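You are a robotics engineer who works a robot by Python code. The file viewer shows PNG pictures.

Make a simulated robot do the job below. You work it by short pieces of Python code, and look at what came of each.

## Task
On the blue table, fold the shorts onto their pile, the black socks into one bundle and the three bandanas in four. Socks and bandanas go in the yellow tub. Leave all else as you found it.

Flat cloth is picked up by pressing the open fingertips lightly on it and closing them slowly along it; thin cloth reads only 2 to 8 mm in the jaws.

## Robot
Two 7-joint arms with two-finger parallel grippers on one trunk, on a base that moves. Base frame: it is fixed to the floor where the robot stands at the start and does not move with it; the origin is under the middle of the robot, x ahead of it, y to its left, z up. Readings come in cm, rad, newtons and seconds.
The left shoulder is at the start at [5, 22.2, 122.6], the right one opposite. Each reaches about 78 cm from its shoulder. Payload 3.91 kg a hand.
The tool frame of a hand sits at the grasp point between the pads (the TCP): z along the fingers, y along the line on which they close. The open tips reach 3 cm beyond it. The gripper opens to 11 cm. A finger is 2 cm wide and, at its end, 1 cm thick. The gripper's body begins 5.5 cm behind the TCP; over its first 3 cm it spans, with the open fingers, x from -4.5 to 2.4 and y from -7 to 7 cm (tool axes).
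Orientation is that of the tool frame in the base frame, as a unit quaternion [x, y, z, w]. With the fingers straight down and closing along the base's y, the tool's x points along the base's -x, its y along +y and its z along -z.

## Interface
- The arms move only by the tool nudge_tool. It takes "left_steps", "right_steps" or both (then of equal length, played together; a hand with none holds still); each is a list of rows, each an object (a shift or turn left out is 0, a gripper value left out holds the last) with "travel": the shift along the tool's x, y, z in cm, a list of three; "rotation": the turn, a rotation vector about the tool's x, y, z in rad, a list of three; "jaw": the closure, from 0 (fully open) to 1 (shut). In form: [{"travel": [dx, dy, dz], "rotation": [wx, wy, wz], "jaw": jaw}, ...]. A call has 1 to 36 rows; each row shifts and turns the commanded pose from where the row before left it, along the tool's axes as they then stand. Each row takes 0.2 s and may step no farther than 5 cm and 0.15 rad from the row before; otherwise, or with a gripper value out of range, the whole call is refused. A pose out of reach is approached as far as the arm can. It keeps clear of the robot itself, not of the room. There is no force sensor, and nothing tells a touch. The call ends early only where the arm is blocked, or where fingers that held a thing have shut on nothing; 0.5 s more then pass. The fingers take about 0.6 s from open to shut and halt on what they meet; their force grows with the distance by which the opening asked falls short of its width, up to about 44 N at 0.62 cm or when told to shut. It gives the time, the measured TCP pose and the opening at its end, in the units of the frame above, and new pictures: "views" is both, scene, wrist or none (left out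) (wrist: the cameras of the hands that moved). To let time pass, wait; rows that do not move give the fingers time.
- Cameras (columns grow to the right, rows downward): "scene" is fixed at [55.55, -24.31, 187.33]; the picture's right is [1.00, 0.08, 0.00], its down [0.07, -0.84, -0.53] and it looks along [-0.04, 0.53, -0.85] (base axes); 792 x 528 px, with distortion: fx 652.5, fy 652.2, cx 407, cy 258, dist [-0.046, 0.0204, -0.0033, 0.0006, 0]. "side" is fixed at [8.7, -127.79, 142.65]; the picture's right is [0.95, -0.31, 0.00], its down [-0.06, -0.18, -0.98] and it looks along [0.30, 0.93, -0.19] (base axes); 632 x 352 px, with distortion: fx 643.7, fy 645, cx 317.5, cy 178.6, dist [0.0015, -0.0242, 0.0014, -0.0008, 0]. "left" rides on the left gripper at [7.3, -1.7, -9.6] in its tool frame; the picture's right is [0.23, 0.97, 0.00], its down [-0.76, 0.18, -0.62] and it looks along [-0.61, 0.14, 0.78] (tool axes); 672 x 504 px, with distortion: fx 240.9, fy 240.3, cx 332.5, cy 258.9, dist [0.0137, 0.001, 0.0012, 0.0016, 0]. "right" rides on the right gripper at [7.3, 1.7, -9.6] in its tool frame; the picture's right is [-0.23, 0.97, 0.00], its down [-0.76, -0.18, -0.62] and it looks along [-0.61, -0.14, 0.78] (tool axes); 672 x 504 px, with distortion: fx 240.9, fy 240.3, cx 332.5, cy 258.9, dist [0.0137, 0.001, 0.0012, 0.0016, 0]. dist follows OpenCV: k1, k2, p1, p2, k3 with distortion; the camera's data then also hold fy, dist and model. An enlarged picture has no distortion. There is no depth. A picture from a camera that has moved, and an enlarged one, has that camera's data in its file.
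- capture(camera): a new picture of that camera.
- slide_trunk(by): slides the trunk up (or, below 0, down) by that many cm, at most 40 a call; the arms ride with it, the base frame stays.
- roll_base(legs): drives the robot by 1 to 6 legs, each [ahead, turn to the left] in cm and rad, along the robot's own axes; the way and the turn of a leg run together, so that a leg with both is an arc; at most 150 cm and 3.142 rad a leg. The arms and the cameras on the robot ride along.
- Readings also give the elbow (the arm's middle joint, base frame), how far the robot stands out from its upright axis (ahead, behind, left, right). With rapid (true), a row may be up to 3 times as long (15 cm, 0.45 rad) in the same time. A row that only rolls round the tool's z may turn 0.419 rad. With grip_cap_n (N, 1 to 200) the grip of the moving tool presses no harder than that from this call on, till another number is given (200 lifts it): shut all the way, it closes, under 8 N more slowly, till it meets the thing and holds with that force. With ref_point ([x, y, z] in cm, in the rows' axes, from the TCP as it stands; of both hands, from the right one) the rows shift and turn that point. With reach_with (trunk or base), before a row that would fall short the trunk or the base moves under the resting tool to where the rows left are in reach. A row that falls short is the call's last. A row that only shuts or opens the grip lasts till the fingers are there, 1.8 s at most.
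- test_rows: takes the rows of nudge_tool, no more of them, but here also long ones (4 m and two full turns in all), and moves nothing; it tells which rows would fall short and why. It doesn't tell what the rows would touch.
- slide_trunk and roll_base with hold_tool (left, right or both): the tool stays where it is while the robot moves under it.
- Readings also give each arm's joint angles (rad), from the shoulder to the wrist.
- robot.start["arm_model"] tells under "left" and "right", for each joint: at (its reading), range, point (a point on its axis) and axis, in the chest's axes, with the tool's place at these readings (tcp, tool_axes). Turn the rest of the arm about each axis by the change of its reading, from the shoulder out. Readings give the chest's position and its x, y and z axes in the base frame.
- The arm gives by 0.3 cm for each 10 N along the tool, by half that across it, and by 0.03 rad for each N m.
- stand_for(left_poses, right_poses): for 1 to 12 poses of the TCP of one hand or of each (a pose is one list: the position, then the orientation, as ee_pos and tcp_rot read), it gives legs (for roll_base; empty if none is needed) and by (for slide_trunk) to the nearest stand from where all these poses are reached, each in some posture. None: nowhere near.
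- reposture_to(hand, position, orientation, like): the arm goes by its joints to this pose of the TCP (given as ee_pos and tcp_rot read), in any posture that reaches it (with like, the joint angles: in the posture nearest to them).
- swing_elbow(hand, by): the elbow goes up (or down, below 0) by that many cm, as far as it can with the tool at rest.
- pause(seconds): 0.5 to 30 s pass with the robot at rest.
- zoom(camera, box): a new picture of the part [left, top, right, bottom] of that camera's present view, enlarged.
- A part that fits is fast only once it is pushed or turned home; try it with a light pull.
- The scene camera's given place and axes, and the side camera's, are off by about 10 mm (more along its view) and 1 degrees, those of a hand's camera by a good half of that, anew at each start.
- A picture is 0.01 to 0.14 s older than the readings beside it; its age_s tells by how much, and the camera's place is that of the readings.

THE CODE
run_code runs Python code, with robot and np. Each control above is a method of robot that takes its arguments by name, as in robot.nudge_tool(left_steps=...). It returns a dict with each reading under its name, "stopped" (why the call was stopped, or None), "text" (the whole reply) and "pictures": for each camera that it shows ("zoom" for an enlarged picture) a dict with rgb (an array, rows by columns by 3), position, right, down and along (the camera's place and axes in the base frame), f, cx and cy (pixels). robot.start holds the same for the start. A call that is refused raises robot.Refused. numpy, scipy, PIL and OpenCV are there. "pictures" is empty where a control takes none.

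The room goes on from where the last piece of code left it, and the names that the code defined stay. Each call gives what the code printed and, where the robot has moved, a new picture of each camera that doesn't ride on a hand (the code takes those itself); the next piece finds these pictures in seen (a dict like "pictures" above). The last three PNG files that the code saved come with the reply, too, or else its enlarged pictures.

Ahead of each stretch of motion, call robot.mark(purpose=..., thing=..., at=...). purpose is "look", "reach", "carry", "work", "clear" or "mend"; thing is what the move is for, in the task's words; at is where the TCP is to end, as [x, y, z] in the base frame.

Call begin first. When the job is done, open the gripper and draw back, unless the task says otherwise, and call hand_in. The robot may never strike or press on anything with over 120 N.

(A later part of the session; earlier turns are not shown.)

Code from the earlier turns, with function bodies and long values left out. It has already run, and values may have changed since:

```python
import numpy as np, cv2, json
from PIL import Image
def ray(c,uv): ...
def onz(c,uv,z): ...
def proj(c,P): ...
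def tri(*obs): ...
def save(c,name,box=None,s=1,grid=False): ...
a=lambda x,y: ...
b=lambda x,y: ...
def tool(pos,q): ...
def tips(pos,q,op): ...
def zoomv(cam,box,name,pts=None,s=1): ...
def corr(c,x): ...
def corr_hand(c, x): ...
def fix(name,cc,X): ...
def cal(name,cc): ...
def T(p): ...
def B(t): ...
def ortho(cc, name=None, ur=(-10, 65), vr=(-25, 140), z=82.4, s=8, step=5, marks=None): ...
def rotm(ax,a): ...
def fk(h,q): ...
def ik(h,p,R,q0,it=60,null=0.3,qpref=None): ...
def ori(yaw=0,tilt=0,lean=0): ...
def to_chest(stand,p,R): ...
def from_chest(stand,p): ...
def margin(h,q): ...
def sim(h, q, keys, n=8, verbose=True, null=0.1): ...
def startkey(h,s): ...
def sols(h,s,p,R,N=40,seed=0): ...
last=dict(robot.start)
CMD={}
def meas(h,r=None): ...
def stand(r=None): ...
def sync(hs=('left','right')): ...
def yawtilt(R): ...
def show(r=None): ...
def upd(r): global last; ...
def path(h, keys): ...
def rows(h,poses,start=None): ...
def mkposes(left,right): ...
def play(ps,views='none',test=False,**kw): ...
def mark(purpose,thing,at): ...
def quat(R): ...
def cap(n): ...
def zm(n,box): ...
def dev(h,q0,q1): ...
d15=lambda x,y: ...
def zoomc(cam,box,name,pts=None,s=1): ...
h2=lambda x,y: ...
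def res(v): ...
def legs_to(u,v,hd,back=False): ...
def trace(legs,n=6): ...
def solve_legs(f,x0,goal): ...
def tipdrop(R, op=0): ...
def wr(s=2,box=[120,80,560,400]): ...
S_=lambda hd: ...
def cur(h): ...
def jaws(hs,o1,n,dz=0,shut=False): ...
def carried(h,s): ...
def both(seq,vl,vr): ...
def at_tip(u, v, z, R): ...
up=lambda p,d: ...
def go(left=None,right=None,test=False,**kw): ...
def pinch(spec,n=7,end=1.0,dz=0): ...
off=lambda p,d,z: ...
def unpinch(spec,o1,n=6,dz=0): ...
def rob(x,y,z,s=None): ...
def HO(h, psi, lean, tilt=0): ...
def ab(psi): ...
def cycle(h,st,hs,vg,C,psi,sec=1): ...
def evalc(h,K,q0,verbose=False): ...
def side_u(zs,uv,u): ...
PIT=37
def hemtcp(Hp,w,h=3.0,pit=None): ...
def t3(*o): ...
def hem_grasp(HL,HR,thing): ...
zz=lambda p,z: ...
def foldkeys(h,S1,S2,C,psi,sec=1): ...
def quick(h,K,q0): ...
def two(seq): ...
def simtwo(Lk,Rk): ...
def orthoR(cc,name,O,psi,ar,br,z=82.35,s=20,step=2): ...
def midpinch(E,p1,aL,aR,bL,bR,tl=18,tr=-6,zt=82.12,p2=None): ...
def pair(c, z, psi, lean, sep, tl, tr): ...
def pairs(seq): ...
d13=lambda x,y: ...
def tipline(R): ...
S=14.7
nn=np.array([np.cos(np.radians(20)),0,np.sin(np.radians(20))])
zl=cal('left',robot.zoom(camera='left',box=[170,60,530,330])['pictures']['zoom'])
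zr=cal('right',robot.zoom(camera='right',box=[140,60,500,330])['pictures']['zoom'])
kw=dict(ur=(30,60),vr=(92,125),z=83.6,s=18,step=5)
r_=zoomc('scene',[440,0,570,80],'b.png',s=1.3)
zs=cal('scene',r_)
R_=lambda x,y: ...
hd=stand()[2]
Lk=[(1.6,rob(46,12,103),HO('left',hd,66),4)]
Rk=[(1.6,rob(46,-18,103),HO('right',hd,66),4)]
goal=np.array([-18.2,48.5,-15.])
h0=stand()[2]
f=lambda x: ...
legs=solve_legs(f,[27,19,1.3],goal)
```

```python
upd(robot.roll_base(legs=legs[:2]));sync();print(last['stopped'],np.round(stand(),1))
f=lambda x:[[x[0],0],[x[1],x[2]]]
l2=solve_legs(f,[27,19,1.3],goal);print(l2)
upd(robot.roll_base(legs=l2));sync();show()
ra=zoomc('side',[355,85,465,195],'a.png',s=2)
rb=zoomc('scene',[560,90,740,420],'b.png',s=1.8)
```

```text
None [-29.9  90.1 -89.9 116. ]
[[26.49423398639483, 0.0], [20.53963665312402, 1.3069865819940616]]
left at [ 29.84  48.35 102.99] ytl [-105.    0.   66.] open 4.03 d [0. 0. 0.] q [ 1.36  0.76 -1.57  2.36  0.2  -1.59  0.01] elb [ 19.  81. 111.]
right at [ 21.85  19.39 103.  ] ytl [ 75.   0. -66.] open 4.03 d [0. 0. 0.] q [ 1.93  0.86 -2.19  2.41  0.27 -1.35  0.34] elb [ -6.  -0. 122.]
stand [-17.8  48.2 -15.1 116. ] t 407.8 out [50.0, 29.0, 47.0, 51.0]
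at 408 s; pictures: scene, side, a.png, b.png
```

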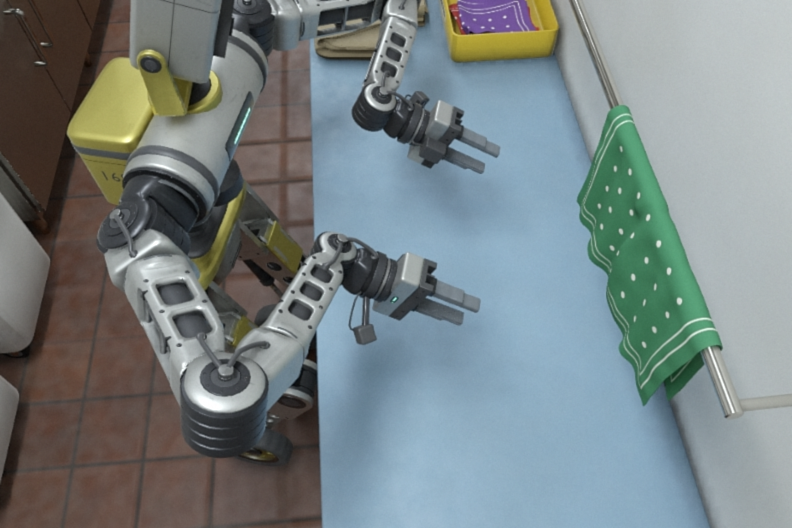

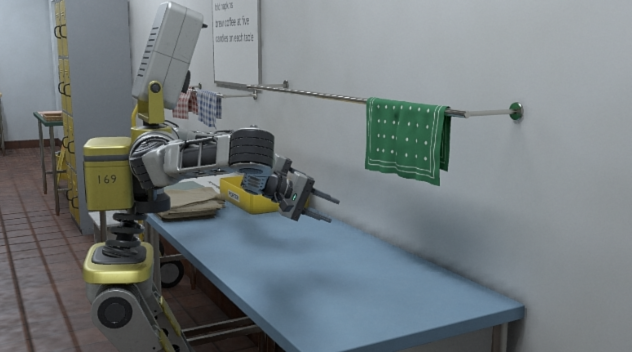

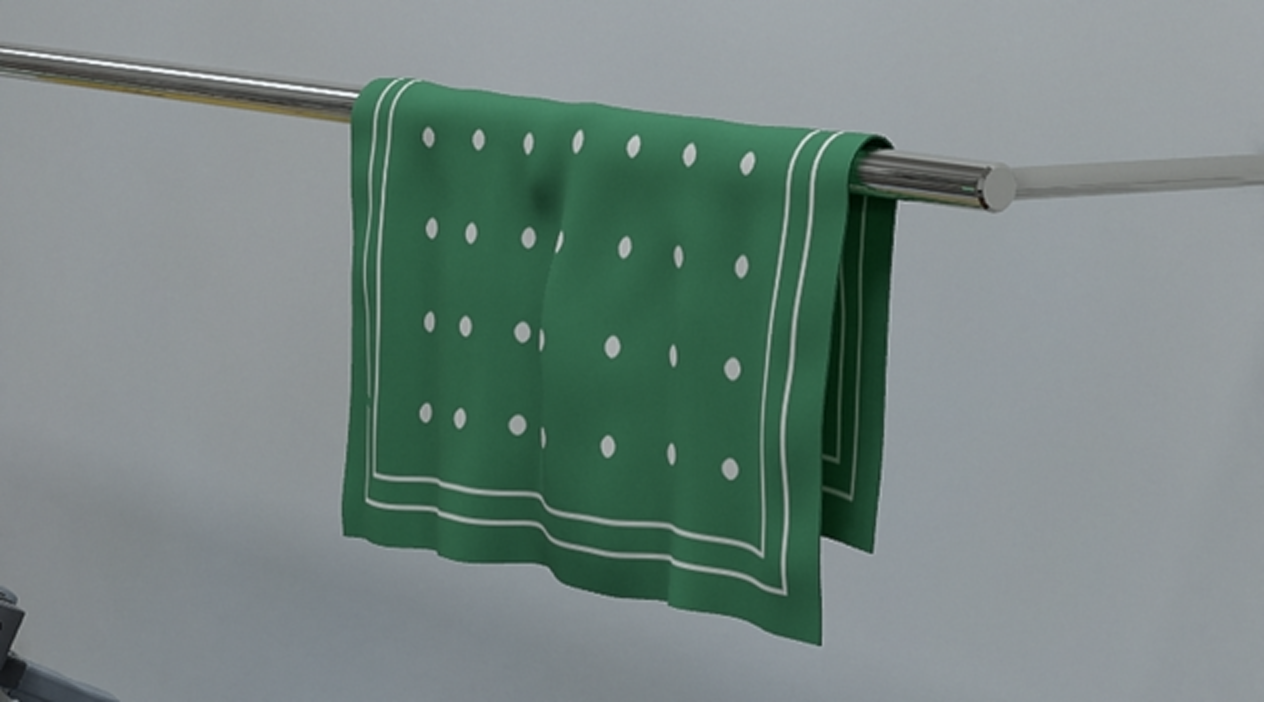

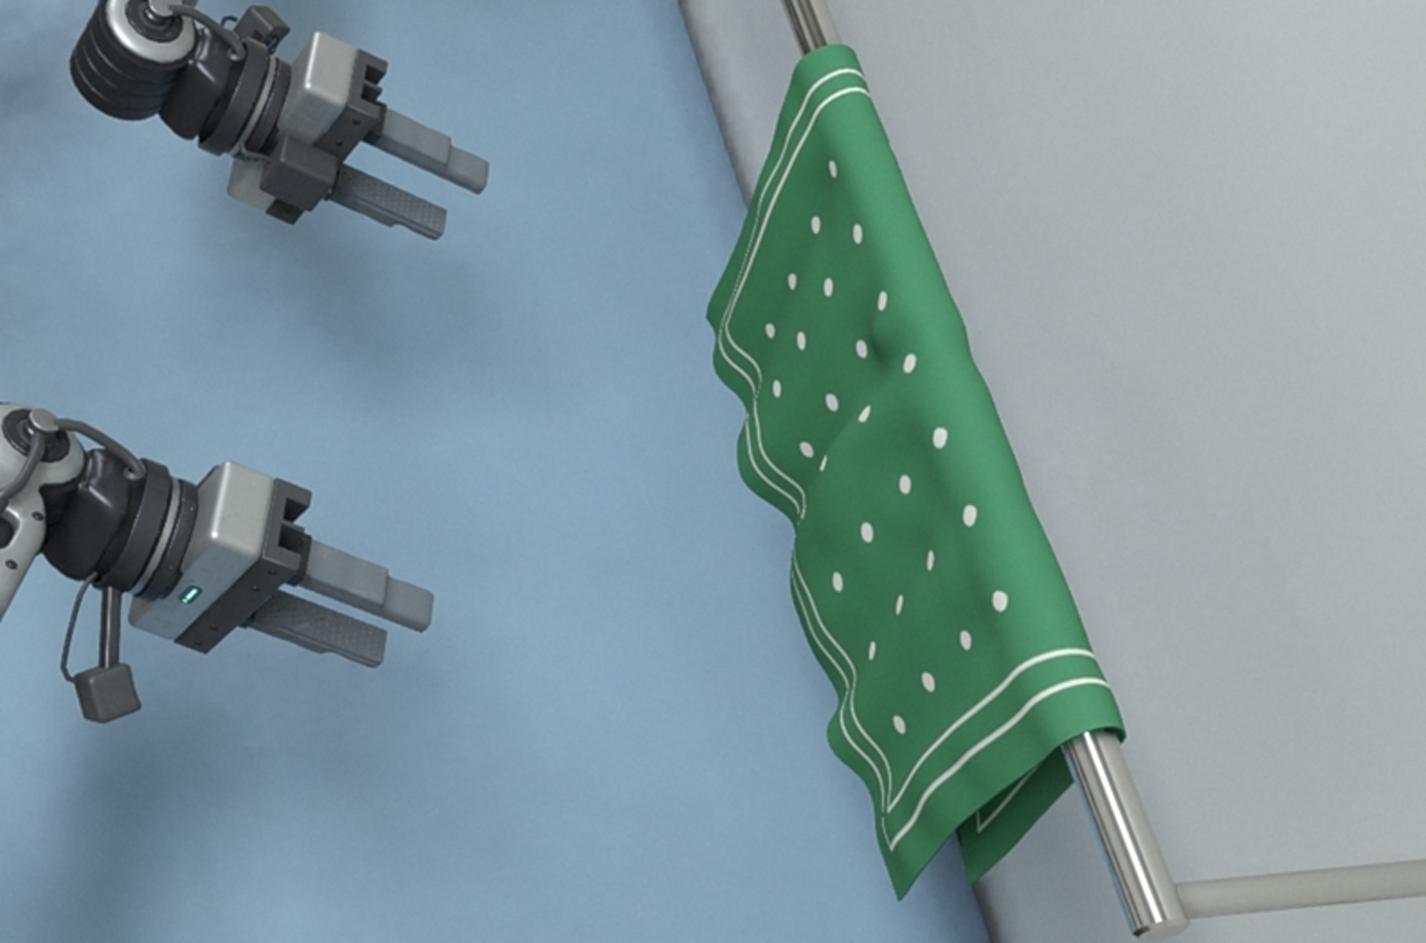

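```python
zd=cal('side',ra);zs=cal('scene',rb)
d18=lambda x,y:((x+.5)/1.8-.5,(y+.5)/1.8-.5)
for n,s_,c_ in[('R corner',(821,645),(900,900)),('R line1',(786,594),(892,849)),('R line2',(763,557),(889,811)),('L corner',(343,535),(707,316)),('L line1',(367,500),(718,339)),('L line2',(375,475),(726,331)),('back R',(873,553),(972,884))]:
    print(n,t3((zd,h2(*s_)),(zs,d18(*c_))))
```

```text
R corner (array([ 42.36,  -0.68, 110.1 ]), array([0.02, 0.02]))
R line1 (array([ 41.98,   1.01, 111.78]), array([0.01, 0.01]))
R line2 (array([ 41.83,   2.25, 113.01]), array([0., 0.]))
L corner (array([ 42.17,  32.19, 108.88]), array([0., 0.]))
L line1 (array([ 41.47,  29.12, 111.  ]), array([0.05, 0.05]))
L line2 (array([ 41.55,  28.71, 112.16]), array([0.01, 0.01]))
back R (array([ 44.05,  -1.43, 113.59]), array([0., 0.]))
at 408 s; pictures: none, as the robot has not moved
```

```python
HL=np.array([42.0,29.9,109.05]);HR=np.array([42.25,1.3,110.05])
RLh=HO('left',-4,90+PIT);RRh=HO('right',-4,90+PIT)
Lk=[(1.3,[32,34.5,103.5],HO('left',-7,92),5.6),(1.2,hemtcp(HL,5.6,3.2)-[5,0,0],RLh,5.6),(1.0,hemtcp(HL,5.6,3.2),RLh,5.6)]
Rk=[(1.3,[31,5.5,104],HO('right',-7,92),5.6),(1.2,hemtcp(HR,5.6,3.2)-[5,0,0],RRh,5.6),(1.0,hemtcp(HR,5.6,3.2),RRh,5.6)]
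simtwo(Lk,Rk)
mark('reach','green bandana',hemtcp(HR,0))
go(Lk,Rk);show()
A=robot.zoom(camera='left',box=[180,110,500,350])['pictures']['zoom']['rgb'];A2=robot.zoom(camera='right',box=[180,110,500,350])['pictures']['zoom']['rgb']
Image.fromarray(np.hstack([A,A2])).save('c.png')
ra=zoomc('side',[340,130,470,230],'a.png',s=1.6)
```

```text
l [ 32.   34.5 103.5] q [ 1.27  0.18 -1.71  1.79 -0.34 -1.8   0.12] err 0.00 marg 0.20 elb [ 21.  64. 107.] wr [ 13.  37. 103.] ext 39.8
l [ 36.3  29.9 108.2] q [ 1.25 -0.04 -1.8   1.19 -0.87 -1.7   0.3 ] err 0.00 marg 0.22 elb [ 19.  58. 106.] wr [21. 31. 97.] ext 50.7
l [ 41.3  29.9 108.2] q [ 1.21 -0.06 -1.7   0.97 -0.95 -1.52  0.39] err 0.00 marg 0.33 elb [ 18.  57. 105.] wr [26. 31. 97.] ext 53.6
r [ 31.    5.5 104. ] q [ 1.62  1.12 -2.06  1.88 -0.68 -0.78  0.69] err 0.00 marg 0.13 elb [-11.  -3. 116.] wr [ 12.   8. 103.] ext 37.8
r [ 36.5   1.3 109.2] q [ 1.35  0.84 -1.85  1.25 -1.37 -1.14  1.33] err 0.00 marg 0.55 elb [ -4.  -0. 111.] wr [21.  2. 98.] ext 49.8
r [ 41.5   1.3 109.2] q [ 1.31  0.66 -1.78  0.95 -1.42 -1.07  1.45] err 0.00 marg 0.73 elb [ -0.   3. 109.] wr [26.  2. 98.] ext 53.9
left at [ 41.29  29.84 108.24] ytl [  86. -180.   53.] open 5.62 d [-0.   -0.06  0.03] q [ 1.34 -0.1  -1.95  0.96 -0.68 -1.62  0.49] elb [ 19.  56. 108.]
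right at [ 41.57   1.33 109.22] ytl [ -94. -180.  -53.] open 5.62 d [0.03 0.03 0.01] q [ 1.38  0.64 -1.93  0.94 -1.33 -1.11  1.48] elb [  1.   4. 110.]
stand [-17.8  48.2 -15.1 115.9] t 411.9 out [74.0, 29.0, 29.0, 45.0]
at 412 s; pictures: scene, side, c.png, a.png
```

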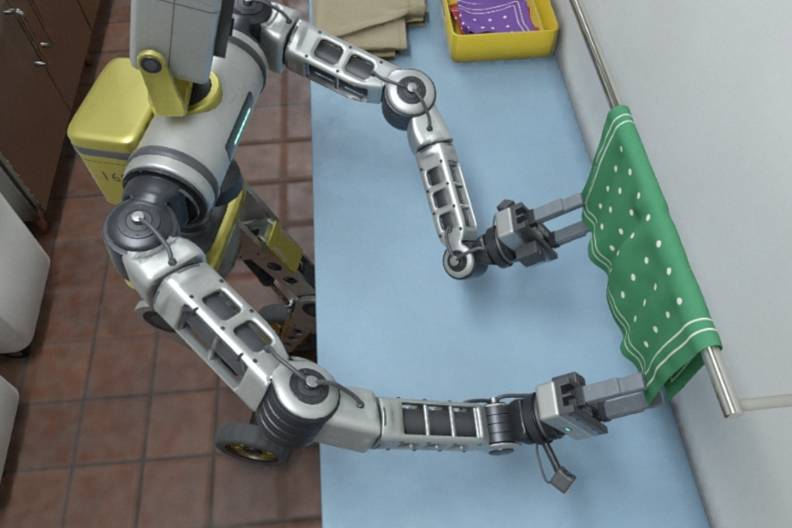

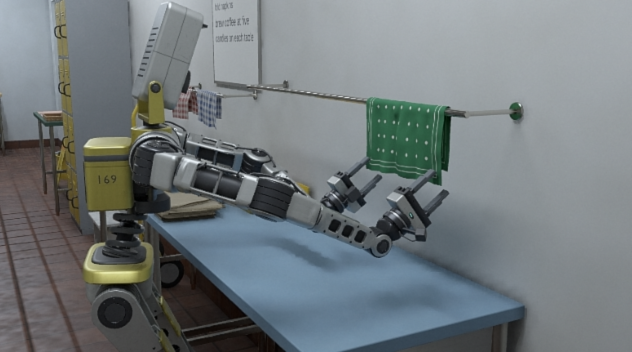

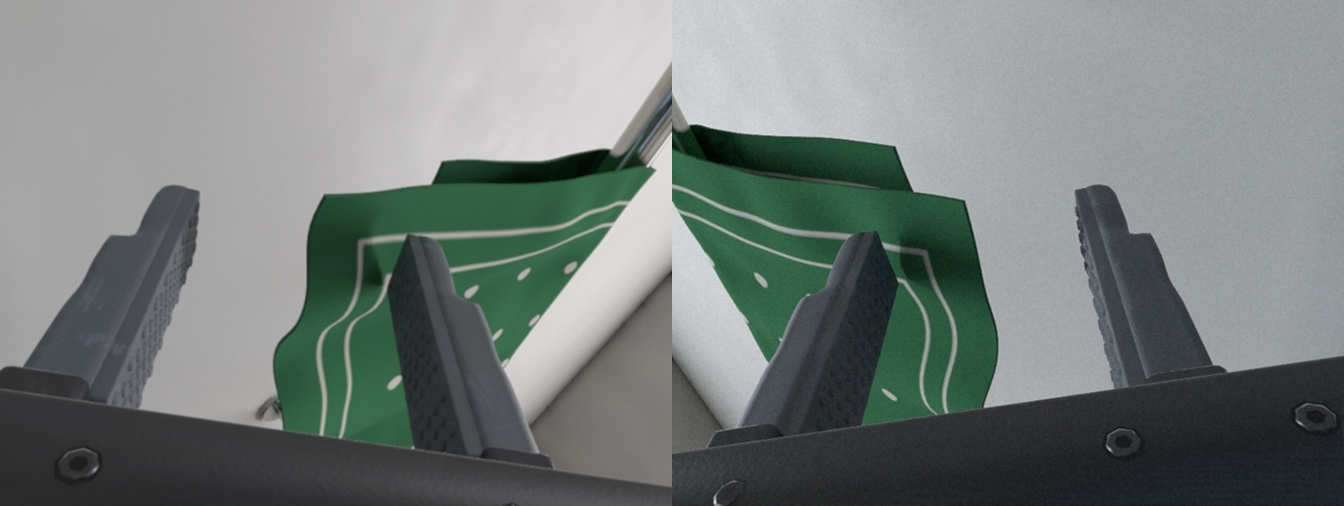

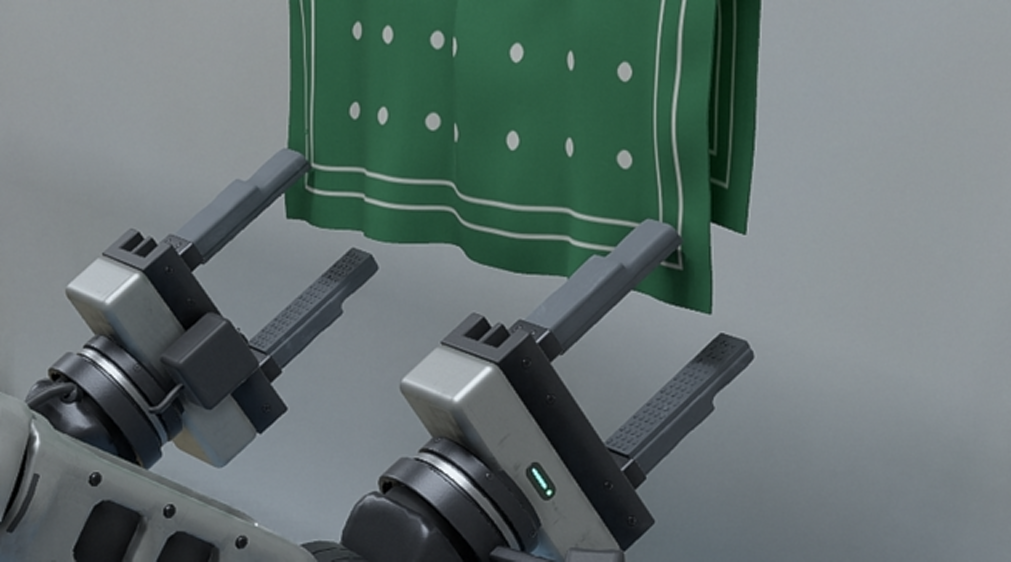

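```python
r=np.radians(PIT);nn=np.array([-np.sin(r),0,np.cos(r)])
pinch({'left':(nn,1),'right':(nn,1)},n=6,end=.8);show()
A=robot.zoom(camera='left',box=[250,140,430,275])['pictures']['zoom']['rgb'];A2=robot.zoom(camera='right',box=[240,140,420,275])['pictures']['zoom']['rgb']
Image.fromarray(np.hstack([A,A2])).save('c.png')
A=robot.zoom(camera='scene',box=[560,180,610,225])['pictures']['zoom']['rgb'];A2=robot.zoom(camera='scene',box=[620,360,670,405])['pictures']['zoom']['rgb']
Image.fromarray(np.hstack([A,A2])).save('b.png')
# mirrored fold: reach check
sM=(-17.8,48.2,15,116)
def mir(p): return np.array([p[0],p[1],0.])
psi=22;a_,b_=ab(psi);C=np.array([29.5,48.2+22.2,0.]);F=C-8.7*a_
print(F)
```

```text
left at [ 39.83  29.85 110.17] ytl [  86. -180.   53.] open 0.19 d [-0.01 -0.05  0.04] q [ 1.38 -0.07 -1.93  1.09 -0.67 -1.66  0.41] elb [ 20.  57. 110.]
right at [ 40.09   1.22 111.09] ytl [ -94. -180.  -53.] open 0.19 d [-0.01 -0.08 -0.04] q [ 1.42  0.72 -1.91  1.09 -1.32 -1.1   1.41] elb [ -1.   2. 112.]
stand [-17.8  48.2 -15.1 115.9] t 415.0 out [71.0, 29.0, 29.0, 47.0]
[21.43 67.14  0.  ]
at 415 s; pictures: scene, side, c.png, b.png
```

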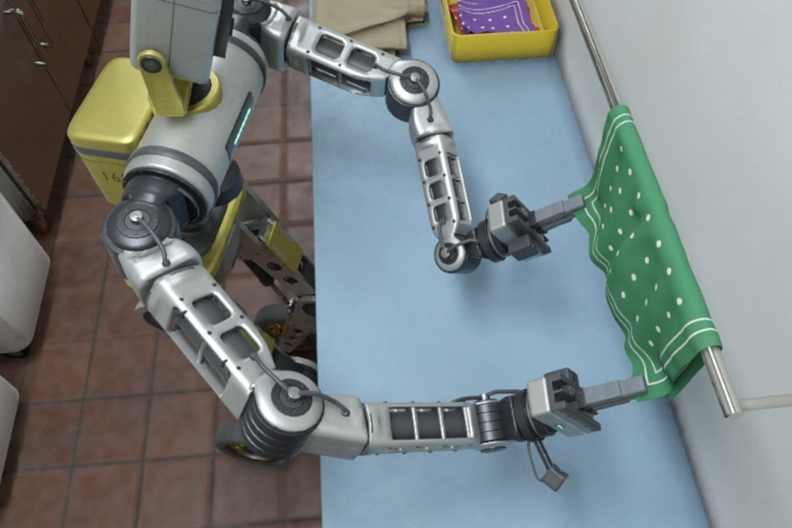

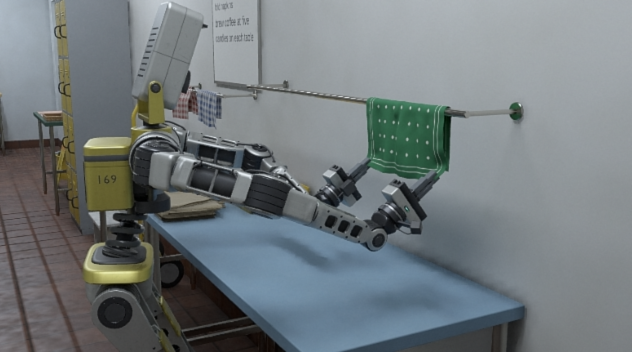

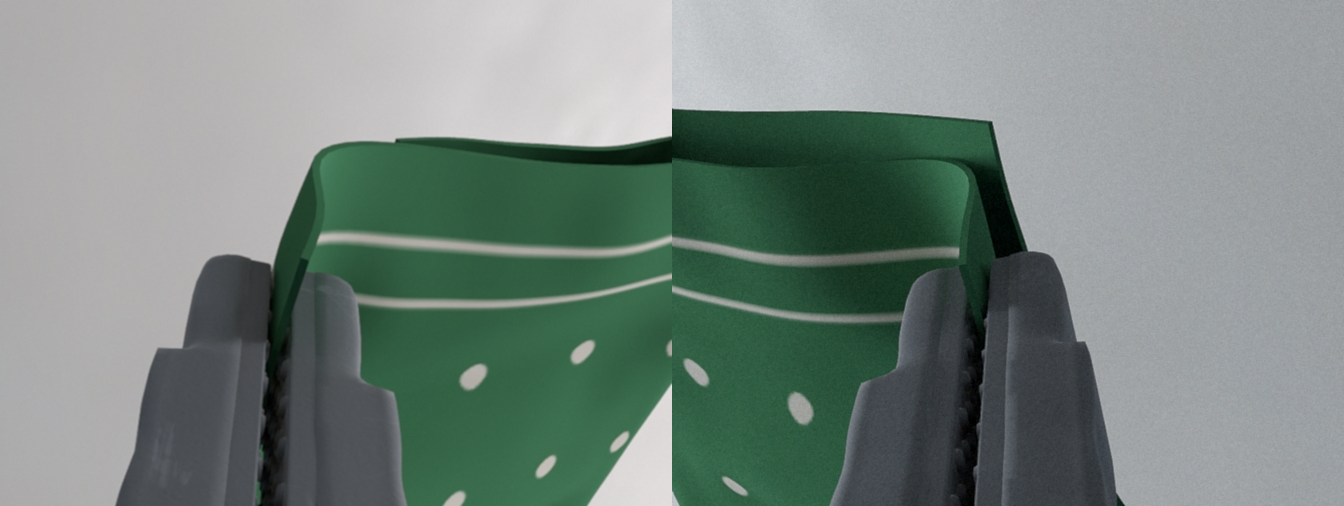

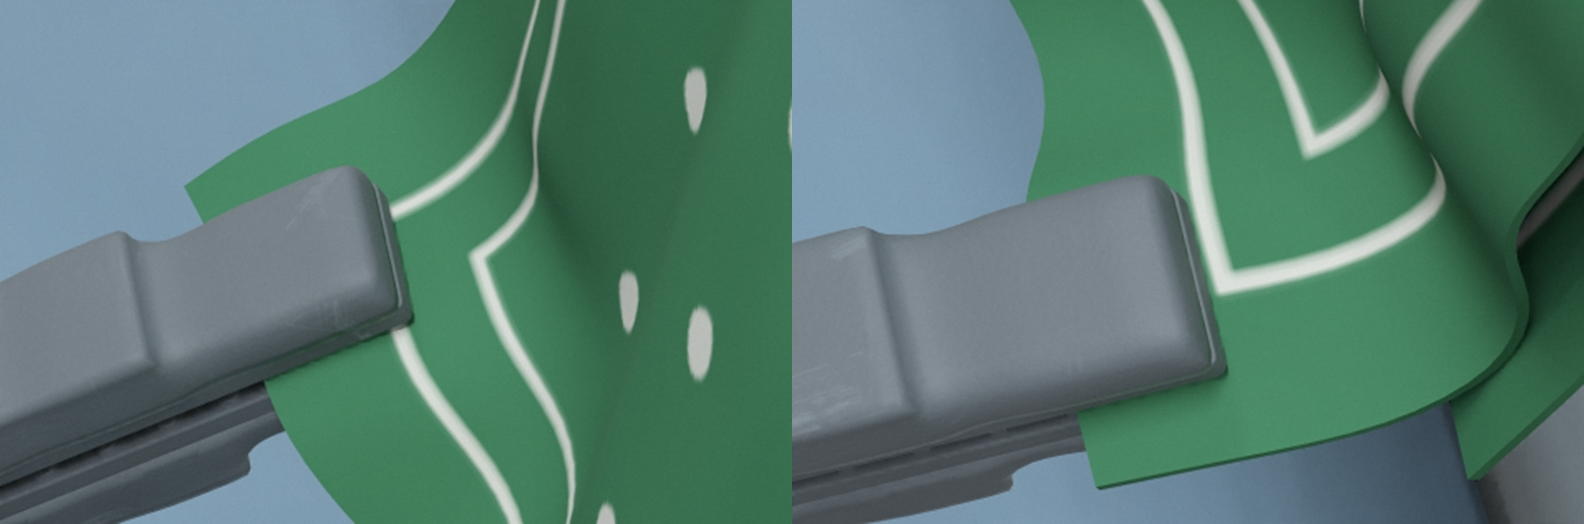

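```python
Lk,Rk=two([(1.4,(33,15.9),112,-2,90,29.8,0),(1.8,(22,17.5),111.5,-6,47,30.5,0),(1.3,(20,26),119.3,-10,41,30.7,0),(1.7,(20.2,45.7),119.5,-8,40,30.7,0)])
mark('carry','green bandana',F-5.5*a_-15.35*b_+[0,0,119.5])
go(Lk,Rk)
upd(robot.roll_base(legs=[[0,float(np.radians(15-stand()[2]))]]));sync();show()
ra=zoomc('side',[170,80,330,260],'a.png',s=1.6)
c=cap('left'); d=cap('right')
Image.fromarray(np.hstack([c['rgb'],d['rgb']])).save('c.png')
```

```text
left at [ 10.82  79.24 119.48] ytl [-68.  -0.  40.] open 0.19 d [0. 0. 0.] q [ 2.12  1.09 -1.32  2.37  1.59 -1.78 -0.2 ] elb [-12.  99. 124.]
right at [ 22.25  50.75 119.53] ytl [112.   0. -40.] open 0.19 d [0. 0. 0.] q [ 2.55  0.59 -1.88  2.15  1.7  -1.23 -0.17] elb [ 11.  17. 137.]
stand [-17.8  48.2  14.3 116. ] t 423.9 out [42.0, 29.0, 54.0, 44.0]
at 424 s; pictures: scene, side, a.png, c.png
```

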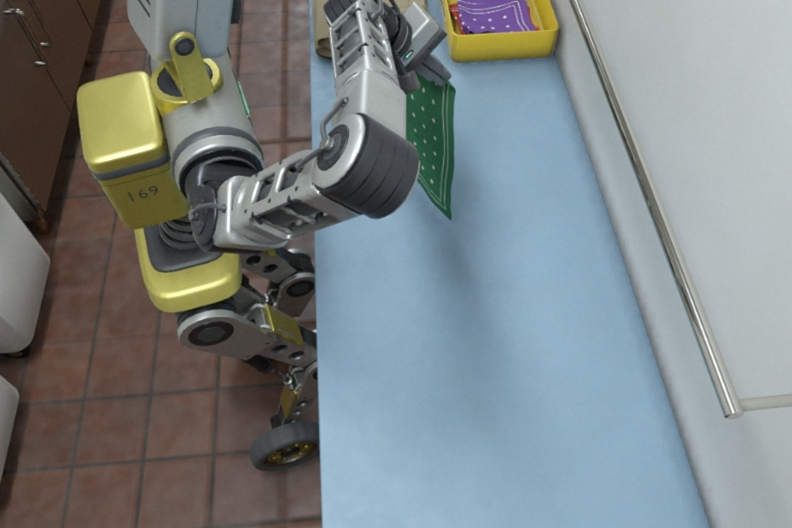

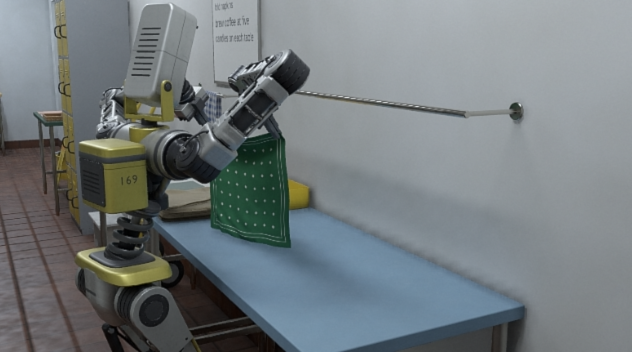

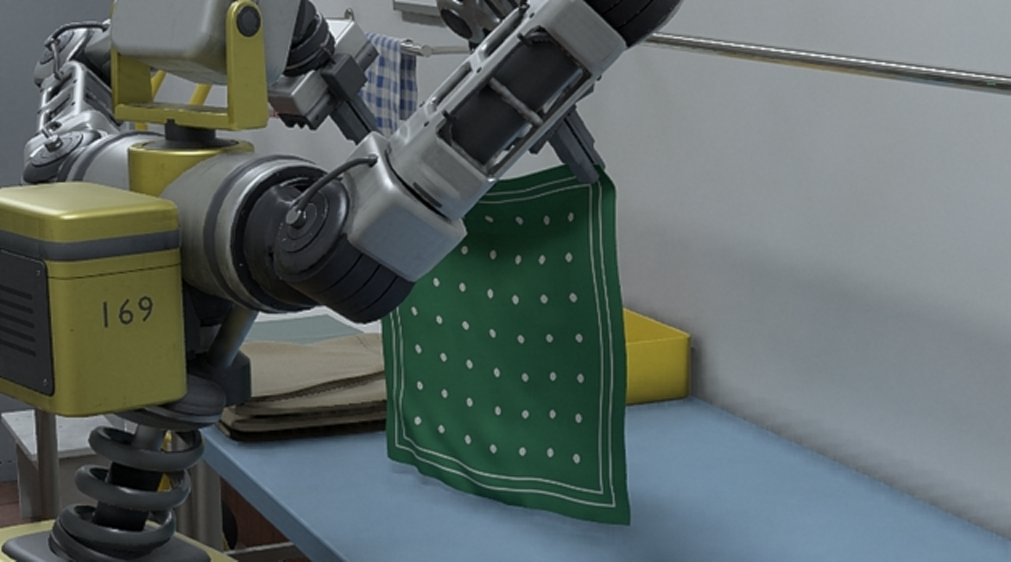

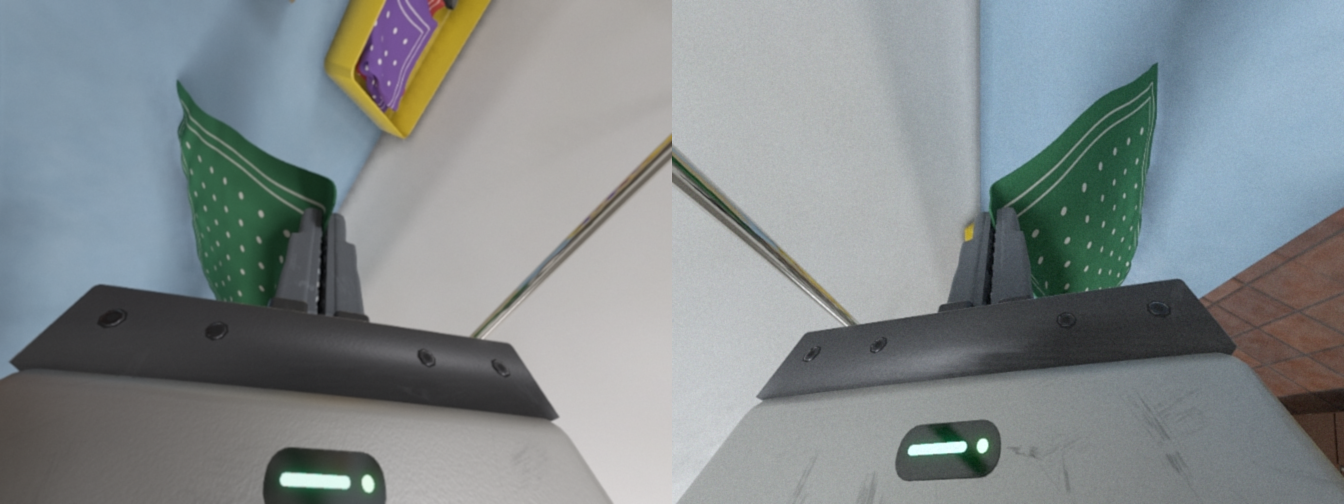

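```python
Lk,Rk=two([(1.2,F+1.5*a_,116.3,psi,40,30.7,0),(0.9,F+8*a_,112,psi,40,30.7,0),(1.6,F+17.5*a_,98.8,psi,40,30.7,0)])
simtwo(Lk,Rk)
mark('work','green bandana',Rk[-1][1])
go(Lk,Rk);show()
zs=cal('scene',robot.zoom(camera='scene',box=[350,50,550,240])['pictures']['zoom'])
_=orthoR(zs,'a.png',F,psi,(-6,22),(-23,23),s=24,z=82.25)
rb=zoomc('side',[195,185,335,280],'b.png',s=1.8)
cl=cap('left');cr=cap('right')
Image.fromarray(np.hstack([orthoR(cl,None,F,psi,(-6,22),(-12,23),s=24,z=82.25),orthoR(cr,None,F,psi,(-6,22),(-23,12),s=24,z=82.25)])).save('c.png')
```

```text
l [ 17.1  81.9 116.3] q [ 2.01  1.1  -1.47  2.24  1.37 -1.63 -0.33] err 0.00 marg 0.16 elb [-11.  99. 123.] wr [  6.  77. 131.] ext 29.1
l [ 23.1  84.4 112. ] q [ 1.89  1.04 -1.57  2.07  1.21 -1.46 -0.4 ] err 0.00 marg 0.29 elb [ -9.  99. 121.] wr [ 12.  80. 127.] ext 33.2
l [31.9 87.9 98.8] q [ 1.59  0.9  -1.69  1.73  0.94 -1.11 -0.43] err 0.00 marg 0.47 elb [ -5.  97. 116.] wr [ 21.  83. 113.] ext 41.1
r [ 28.6  53.5 116.3] q [ 2.32  0.52 -1.88  1.97  1.51 -1.21 -0.22] err 0.00 marg 0.39 elb [ 15.  20. 134.] wr [ 17.  49. 131.] ext 35.7
r [ 34.6  55.9 112. ] q [ 2.12  0.45 -1.89  1.77  1.37 -1.15 -0.29] err 0.00 marg 0.56 elb [ 18.  23. 130.] wr [ 23.  51. 127.] ext 40.1
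r [43.4 59.5 98.8] q [ 1.75  0.28 -1.94  1.37  1.15 -0.93 -0.38] err 0.00 marg 0.62 elb [ 22.  29. 121.] wr [ 32.  55. 113.] ext 48.0
left at [31.84 87.92 98.79] ytl [-68.   0.  40.] open 0.19 d [-0.07 -0.01 -0.01] q [ 1.58  0.89 -1.67  1.73  0.93 -1.12 -0.43] elb [ -5.  97. 116.]
right at [43.43 59.52 98.79] ytl [112.   0. -40.] open 0.19 d [ 0.02  0.05 -0.01] q [ 1.89  0.23 -2.16  1.38  1.27 -0.79 -0.3 ] elb [ 21.  30. 124.]
stand [-17.8  48.2  14.5 116. ] t 428.4 out [65.0, 29.0, 50.0, 35.0]
at 429 s; pictures: scene, side, a.png, b.png, c.png
```

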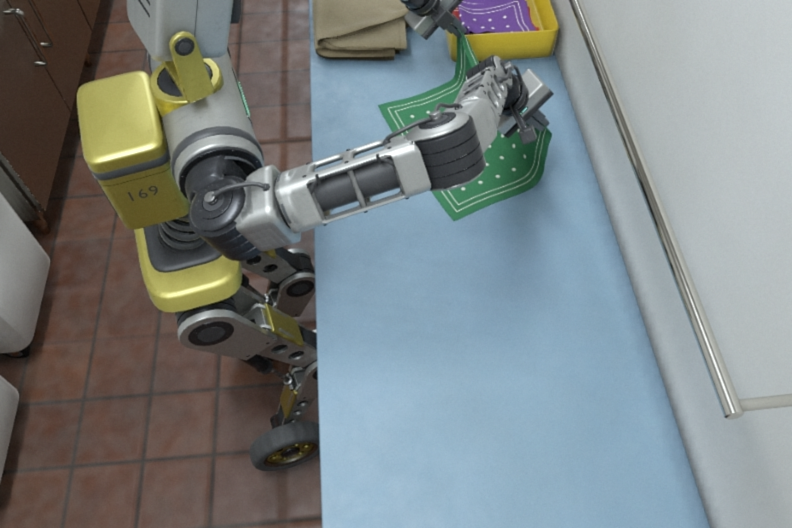

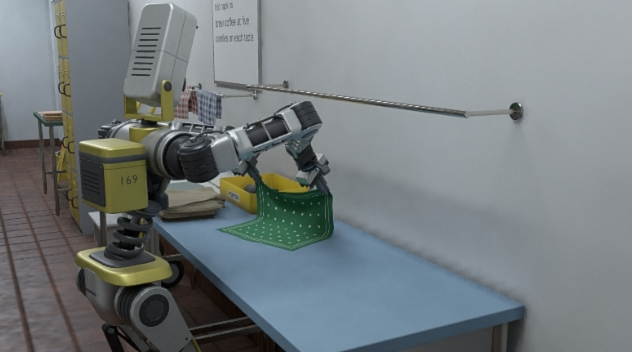

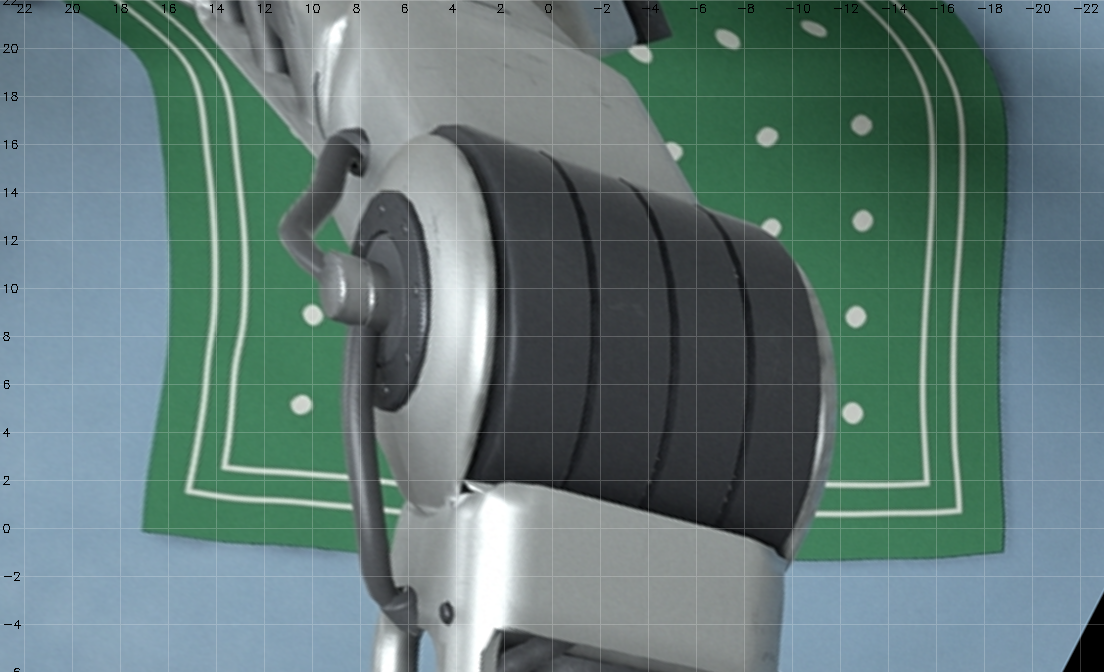

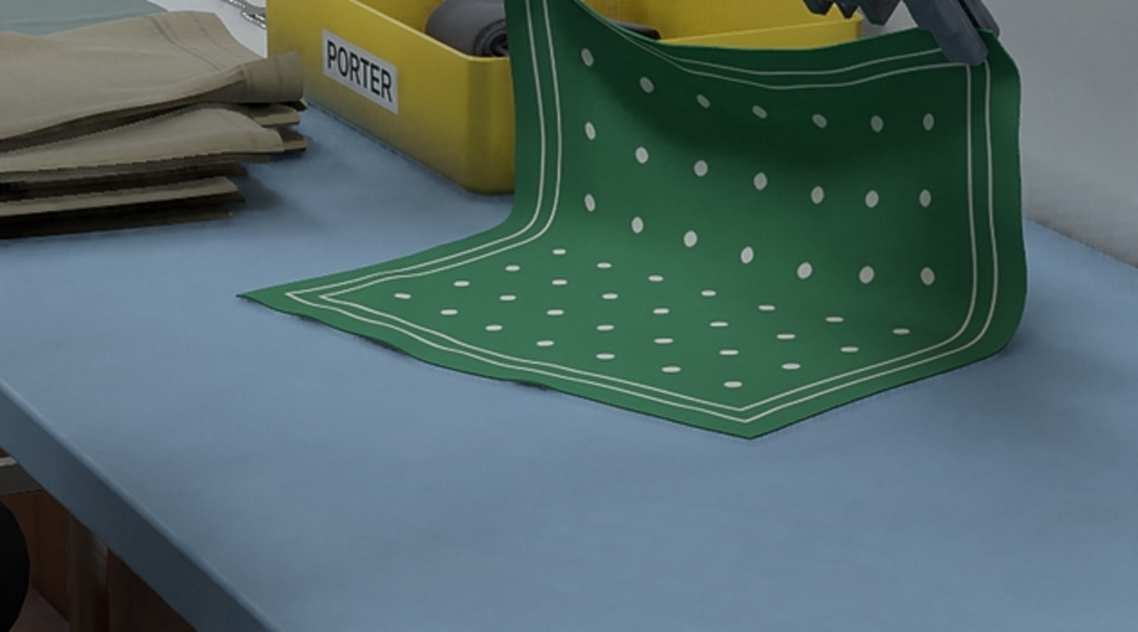

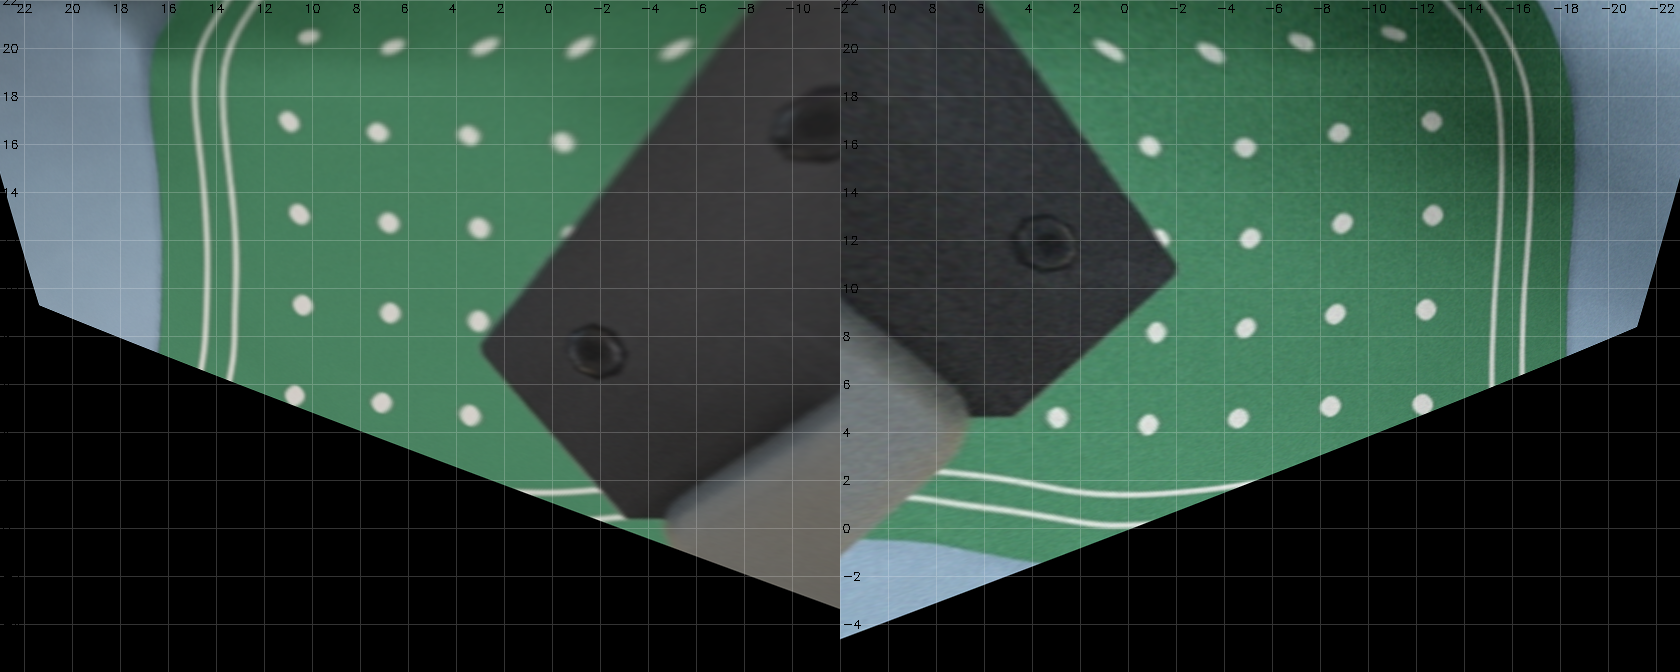

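```python
E=F-0.35*a_-0.85*b_;p1=20.6;a1,b1=ab(p1)
Lk,Rk=two([(0.8,E+12.6*a1+.4*b1,98.2,p1+.6,42,30.7,0),(0.8,E+6.8*a1,93.5,p1-.3,44,30.9,0),(0.8,E+2.4*a1-.2*b1,88.8,p1-.6,45,31.0,0)])
mark('work','green bandana',E-15.7*b1+[0,0,86.2])
go(Lk,Rk);show()
zs=cal('scene',robot.zoom(camera='scene',box=[350,50,550,240])['pictures']['zoom'])
_=orthoR(zs,'a.png',E,p1,(-6,22),(-23,23),s=24,z=82.4)
rb=zoomc('side',[195,185,335,280],'b.png',s=1.8)
zl=cal('left',robot.zoom(camera='left',box=[160,60,560,360])['pictures']['zoom']);zr=cal('right',robot.zoom(camera='right',box=[110,60,510,360])['pictures']['zoom'])
Image.fromarray(np.hstack([orthoR(zl,None,E,p1,(-6,22),(0,23),s=24,z=82.4),orthoR(zr,None,E,p1,(-6,22),(-23,0),s=24,z=82.4)])).save('c.png')
```

```text
left at [18.36 81.4  88.79] ytl [-70.  -0.  45.] open 0.19 d [-0.08 -0.04 -0.01] q [ 1.28  1.06 -1.81  2.26  0.31 -1.24  0.06] elb [-10.  99. 111.]
right at [29.03 52.41 88.81] ytl [110.  -0. -45.] open 0.19 d [-0.01  0.09  0.01] q [ 1.69  0.44 -2.21  2.06  0.5  -1.16  0.41] elb [ 22.  24. 118.]
stand [-17.8  48.2  14.5 116. ] t 431.7 out [49.0, 29.0, 54.0, 40.0]
at 432 s; pictures: scene, side, a.png, b.png, c.png
```

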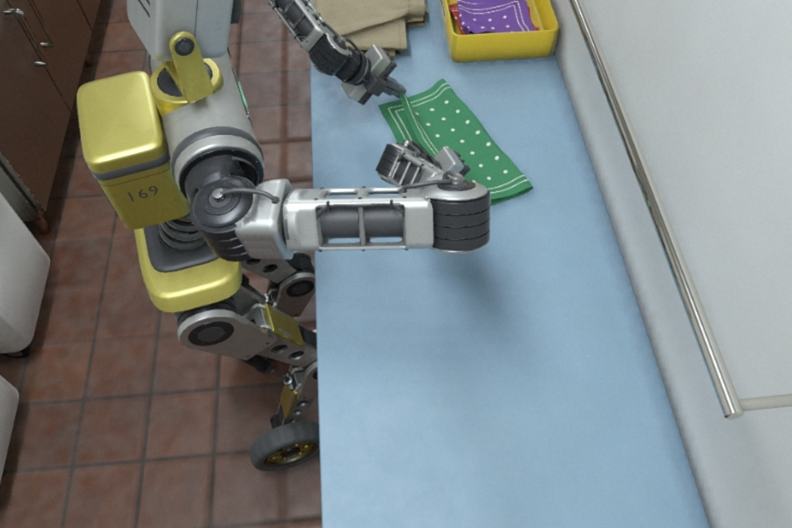

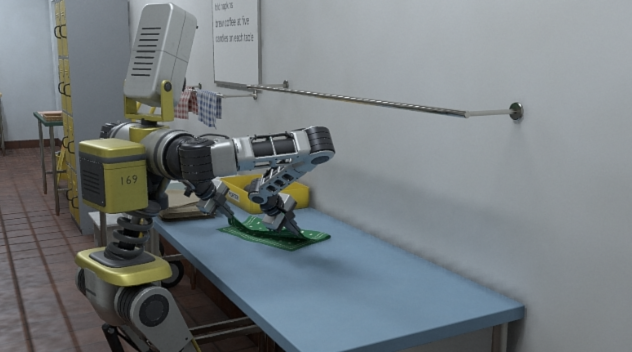

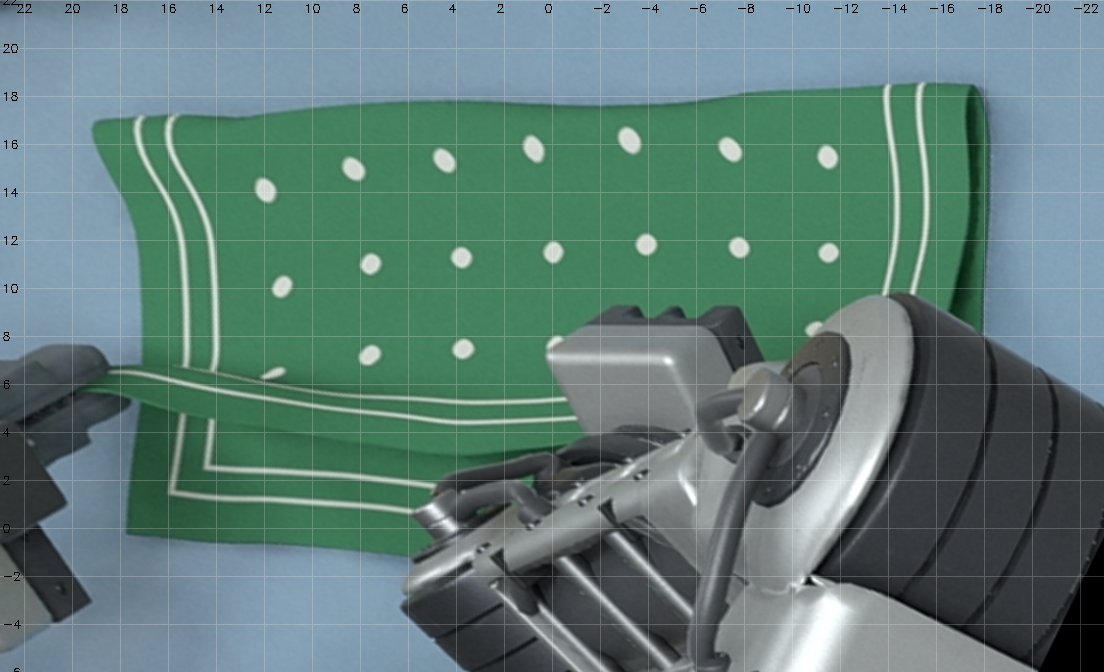

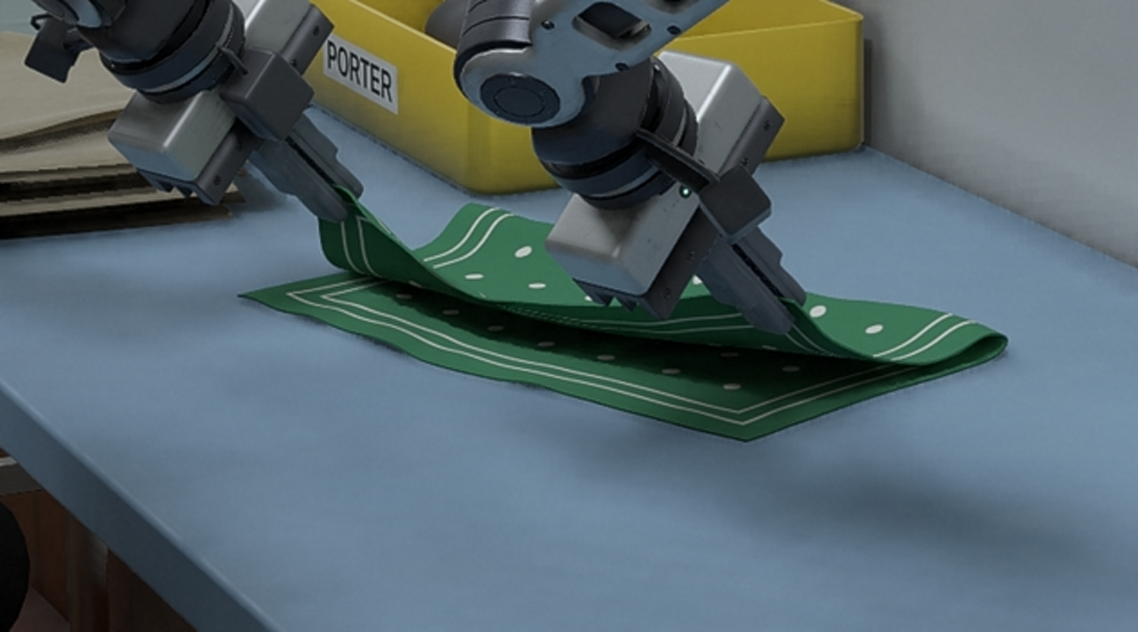

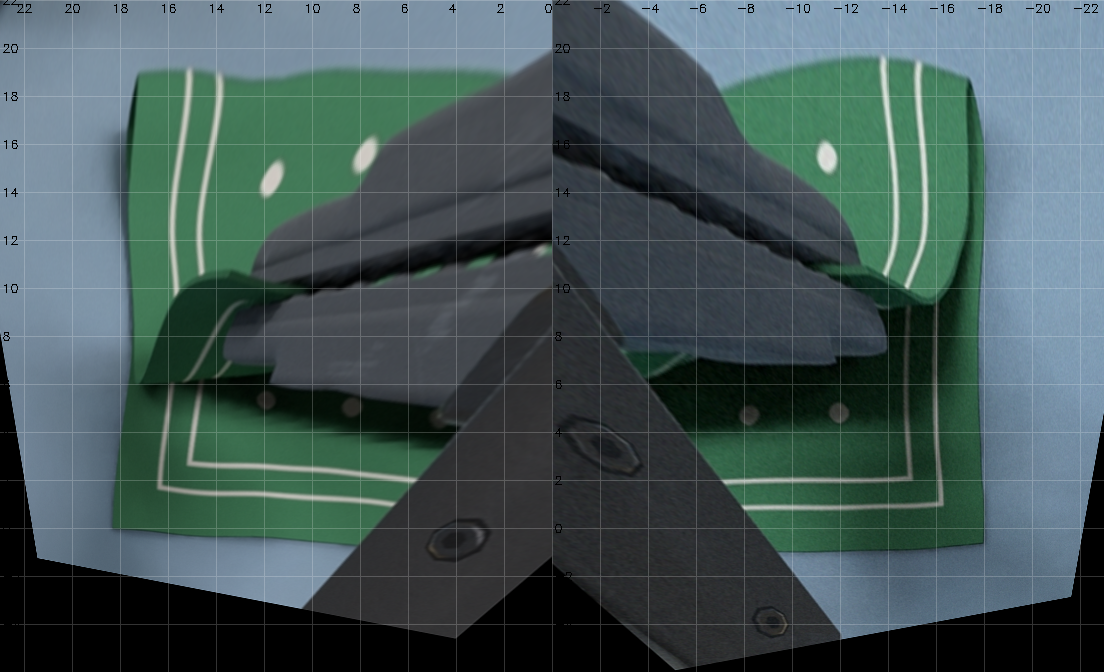

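```python
pl=E-0.5*a1+15.45*b1+[0,0,86.1];pr=E-0.25*a1-15.7*b1+[0,0,86.1]
go([(0.9,pl,HO('left',p1,46),0)],[(0.9,pr,HO('right',p1,46),0)])
A=robot.zoom(camera='left',box=[160,60,520,330])['pictures']['zoom']['rgb'];A2=robot.zoom(camera='right',box=[160,60,520,330])['pictures']['zoom']['rgb']
Image.fromarray(np.hstack([A,A2])).save('c.png')
nn=np.cos(np.radians(46))*a1+[0,0,np.sin(np.radians(46))]
mark('clear','green bandana',pr-3*a1+[0,0,5])
unpinch({'left':(-nn,1),'right':(-nn,1)},2.6,n=3)
pl=CMD['left'][0].copy();pr=CMD['right'][0].copy()
go([(0.7,pl-3.4*a1+[0,0,0.7],None,2.8),(0.6,pl-2.5*a1+[0,0,5],HO('left',p1,38),2.8)],
   [(0.7,pr-3.2*a1+[0,0,0.7],None,2.8),(0.6,pr-2.5*a1+[0,0,5],HO('right',p1,38),2.8)])
show()
zs=cal('scene',robot.zoom(camera='scene',box=[350,50,550,240])['pictures']['zoom'])
_=orthoR(zs,'a.png',E,p1,(-6,22),(-23,23),s=24,z=82.4)
zl=cal('left',robot.zoom(camera='left',box=[160,60,560,360])['pictures']['zoom']);zr=cal('right',robot.zoom(camera='right',box=[110,60,510,360])['pictures']['zoom'])
Image.fromarray(np.hstack([orthoR(zl,None,E,p1,(-6,22),(-6,23),s=24,z=82.4),orthoR(zr,None,E,p1,(-6,22),(-23,6),s=24,z=82.4)])).save('b.png')
```

```text
left at [13.81 79.85 91.82] ytl [-69.   0.  38.] open 2.62 d [-0.02 -0.02  0.  ] q [ 1.35  1.13 -1.76  2.44  0.53 -1.36  0.02] elb [-12. 100. 112.]
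right at [25.06 50.89 91.83] ytl [111.  -0. -38.] open 2.62 d [0.03 0.08 0.01] q [ 1.74  0.52 -2.11  2.21  0.7  -1.23  0.29] elb [ 22.  22. 120.]
stand [-17.8  48.2  14.5 116. ] t 436.1 out [46.0, 29.0, 54.0, 42.0]
at 436 s; pictures: scene, side, c.png, a.png, b.png
```

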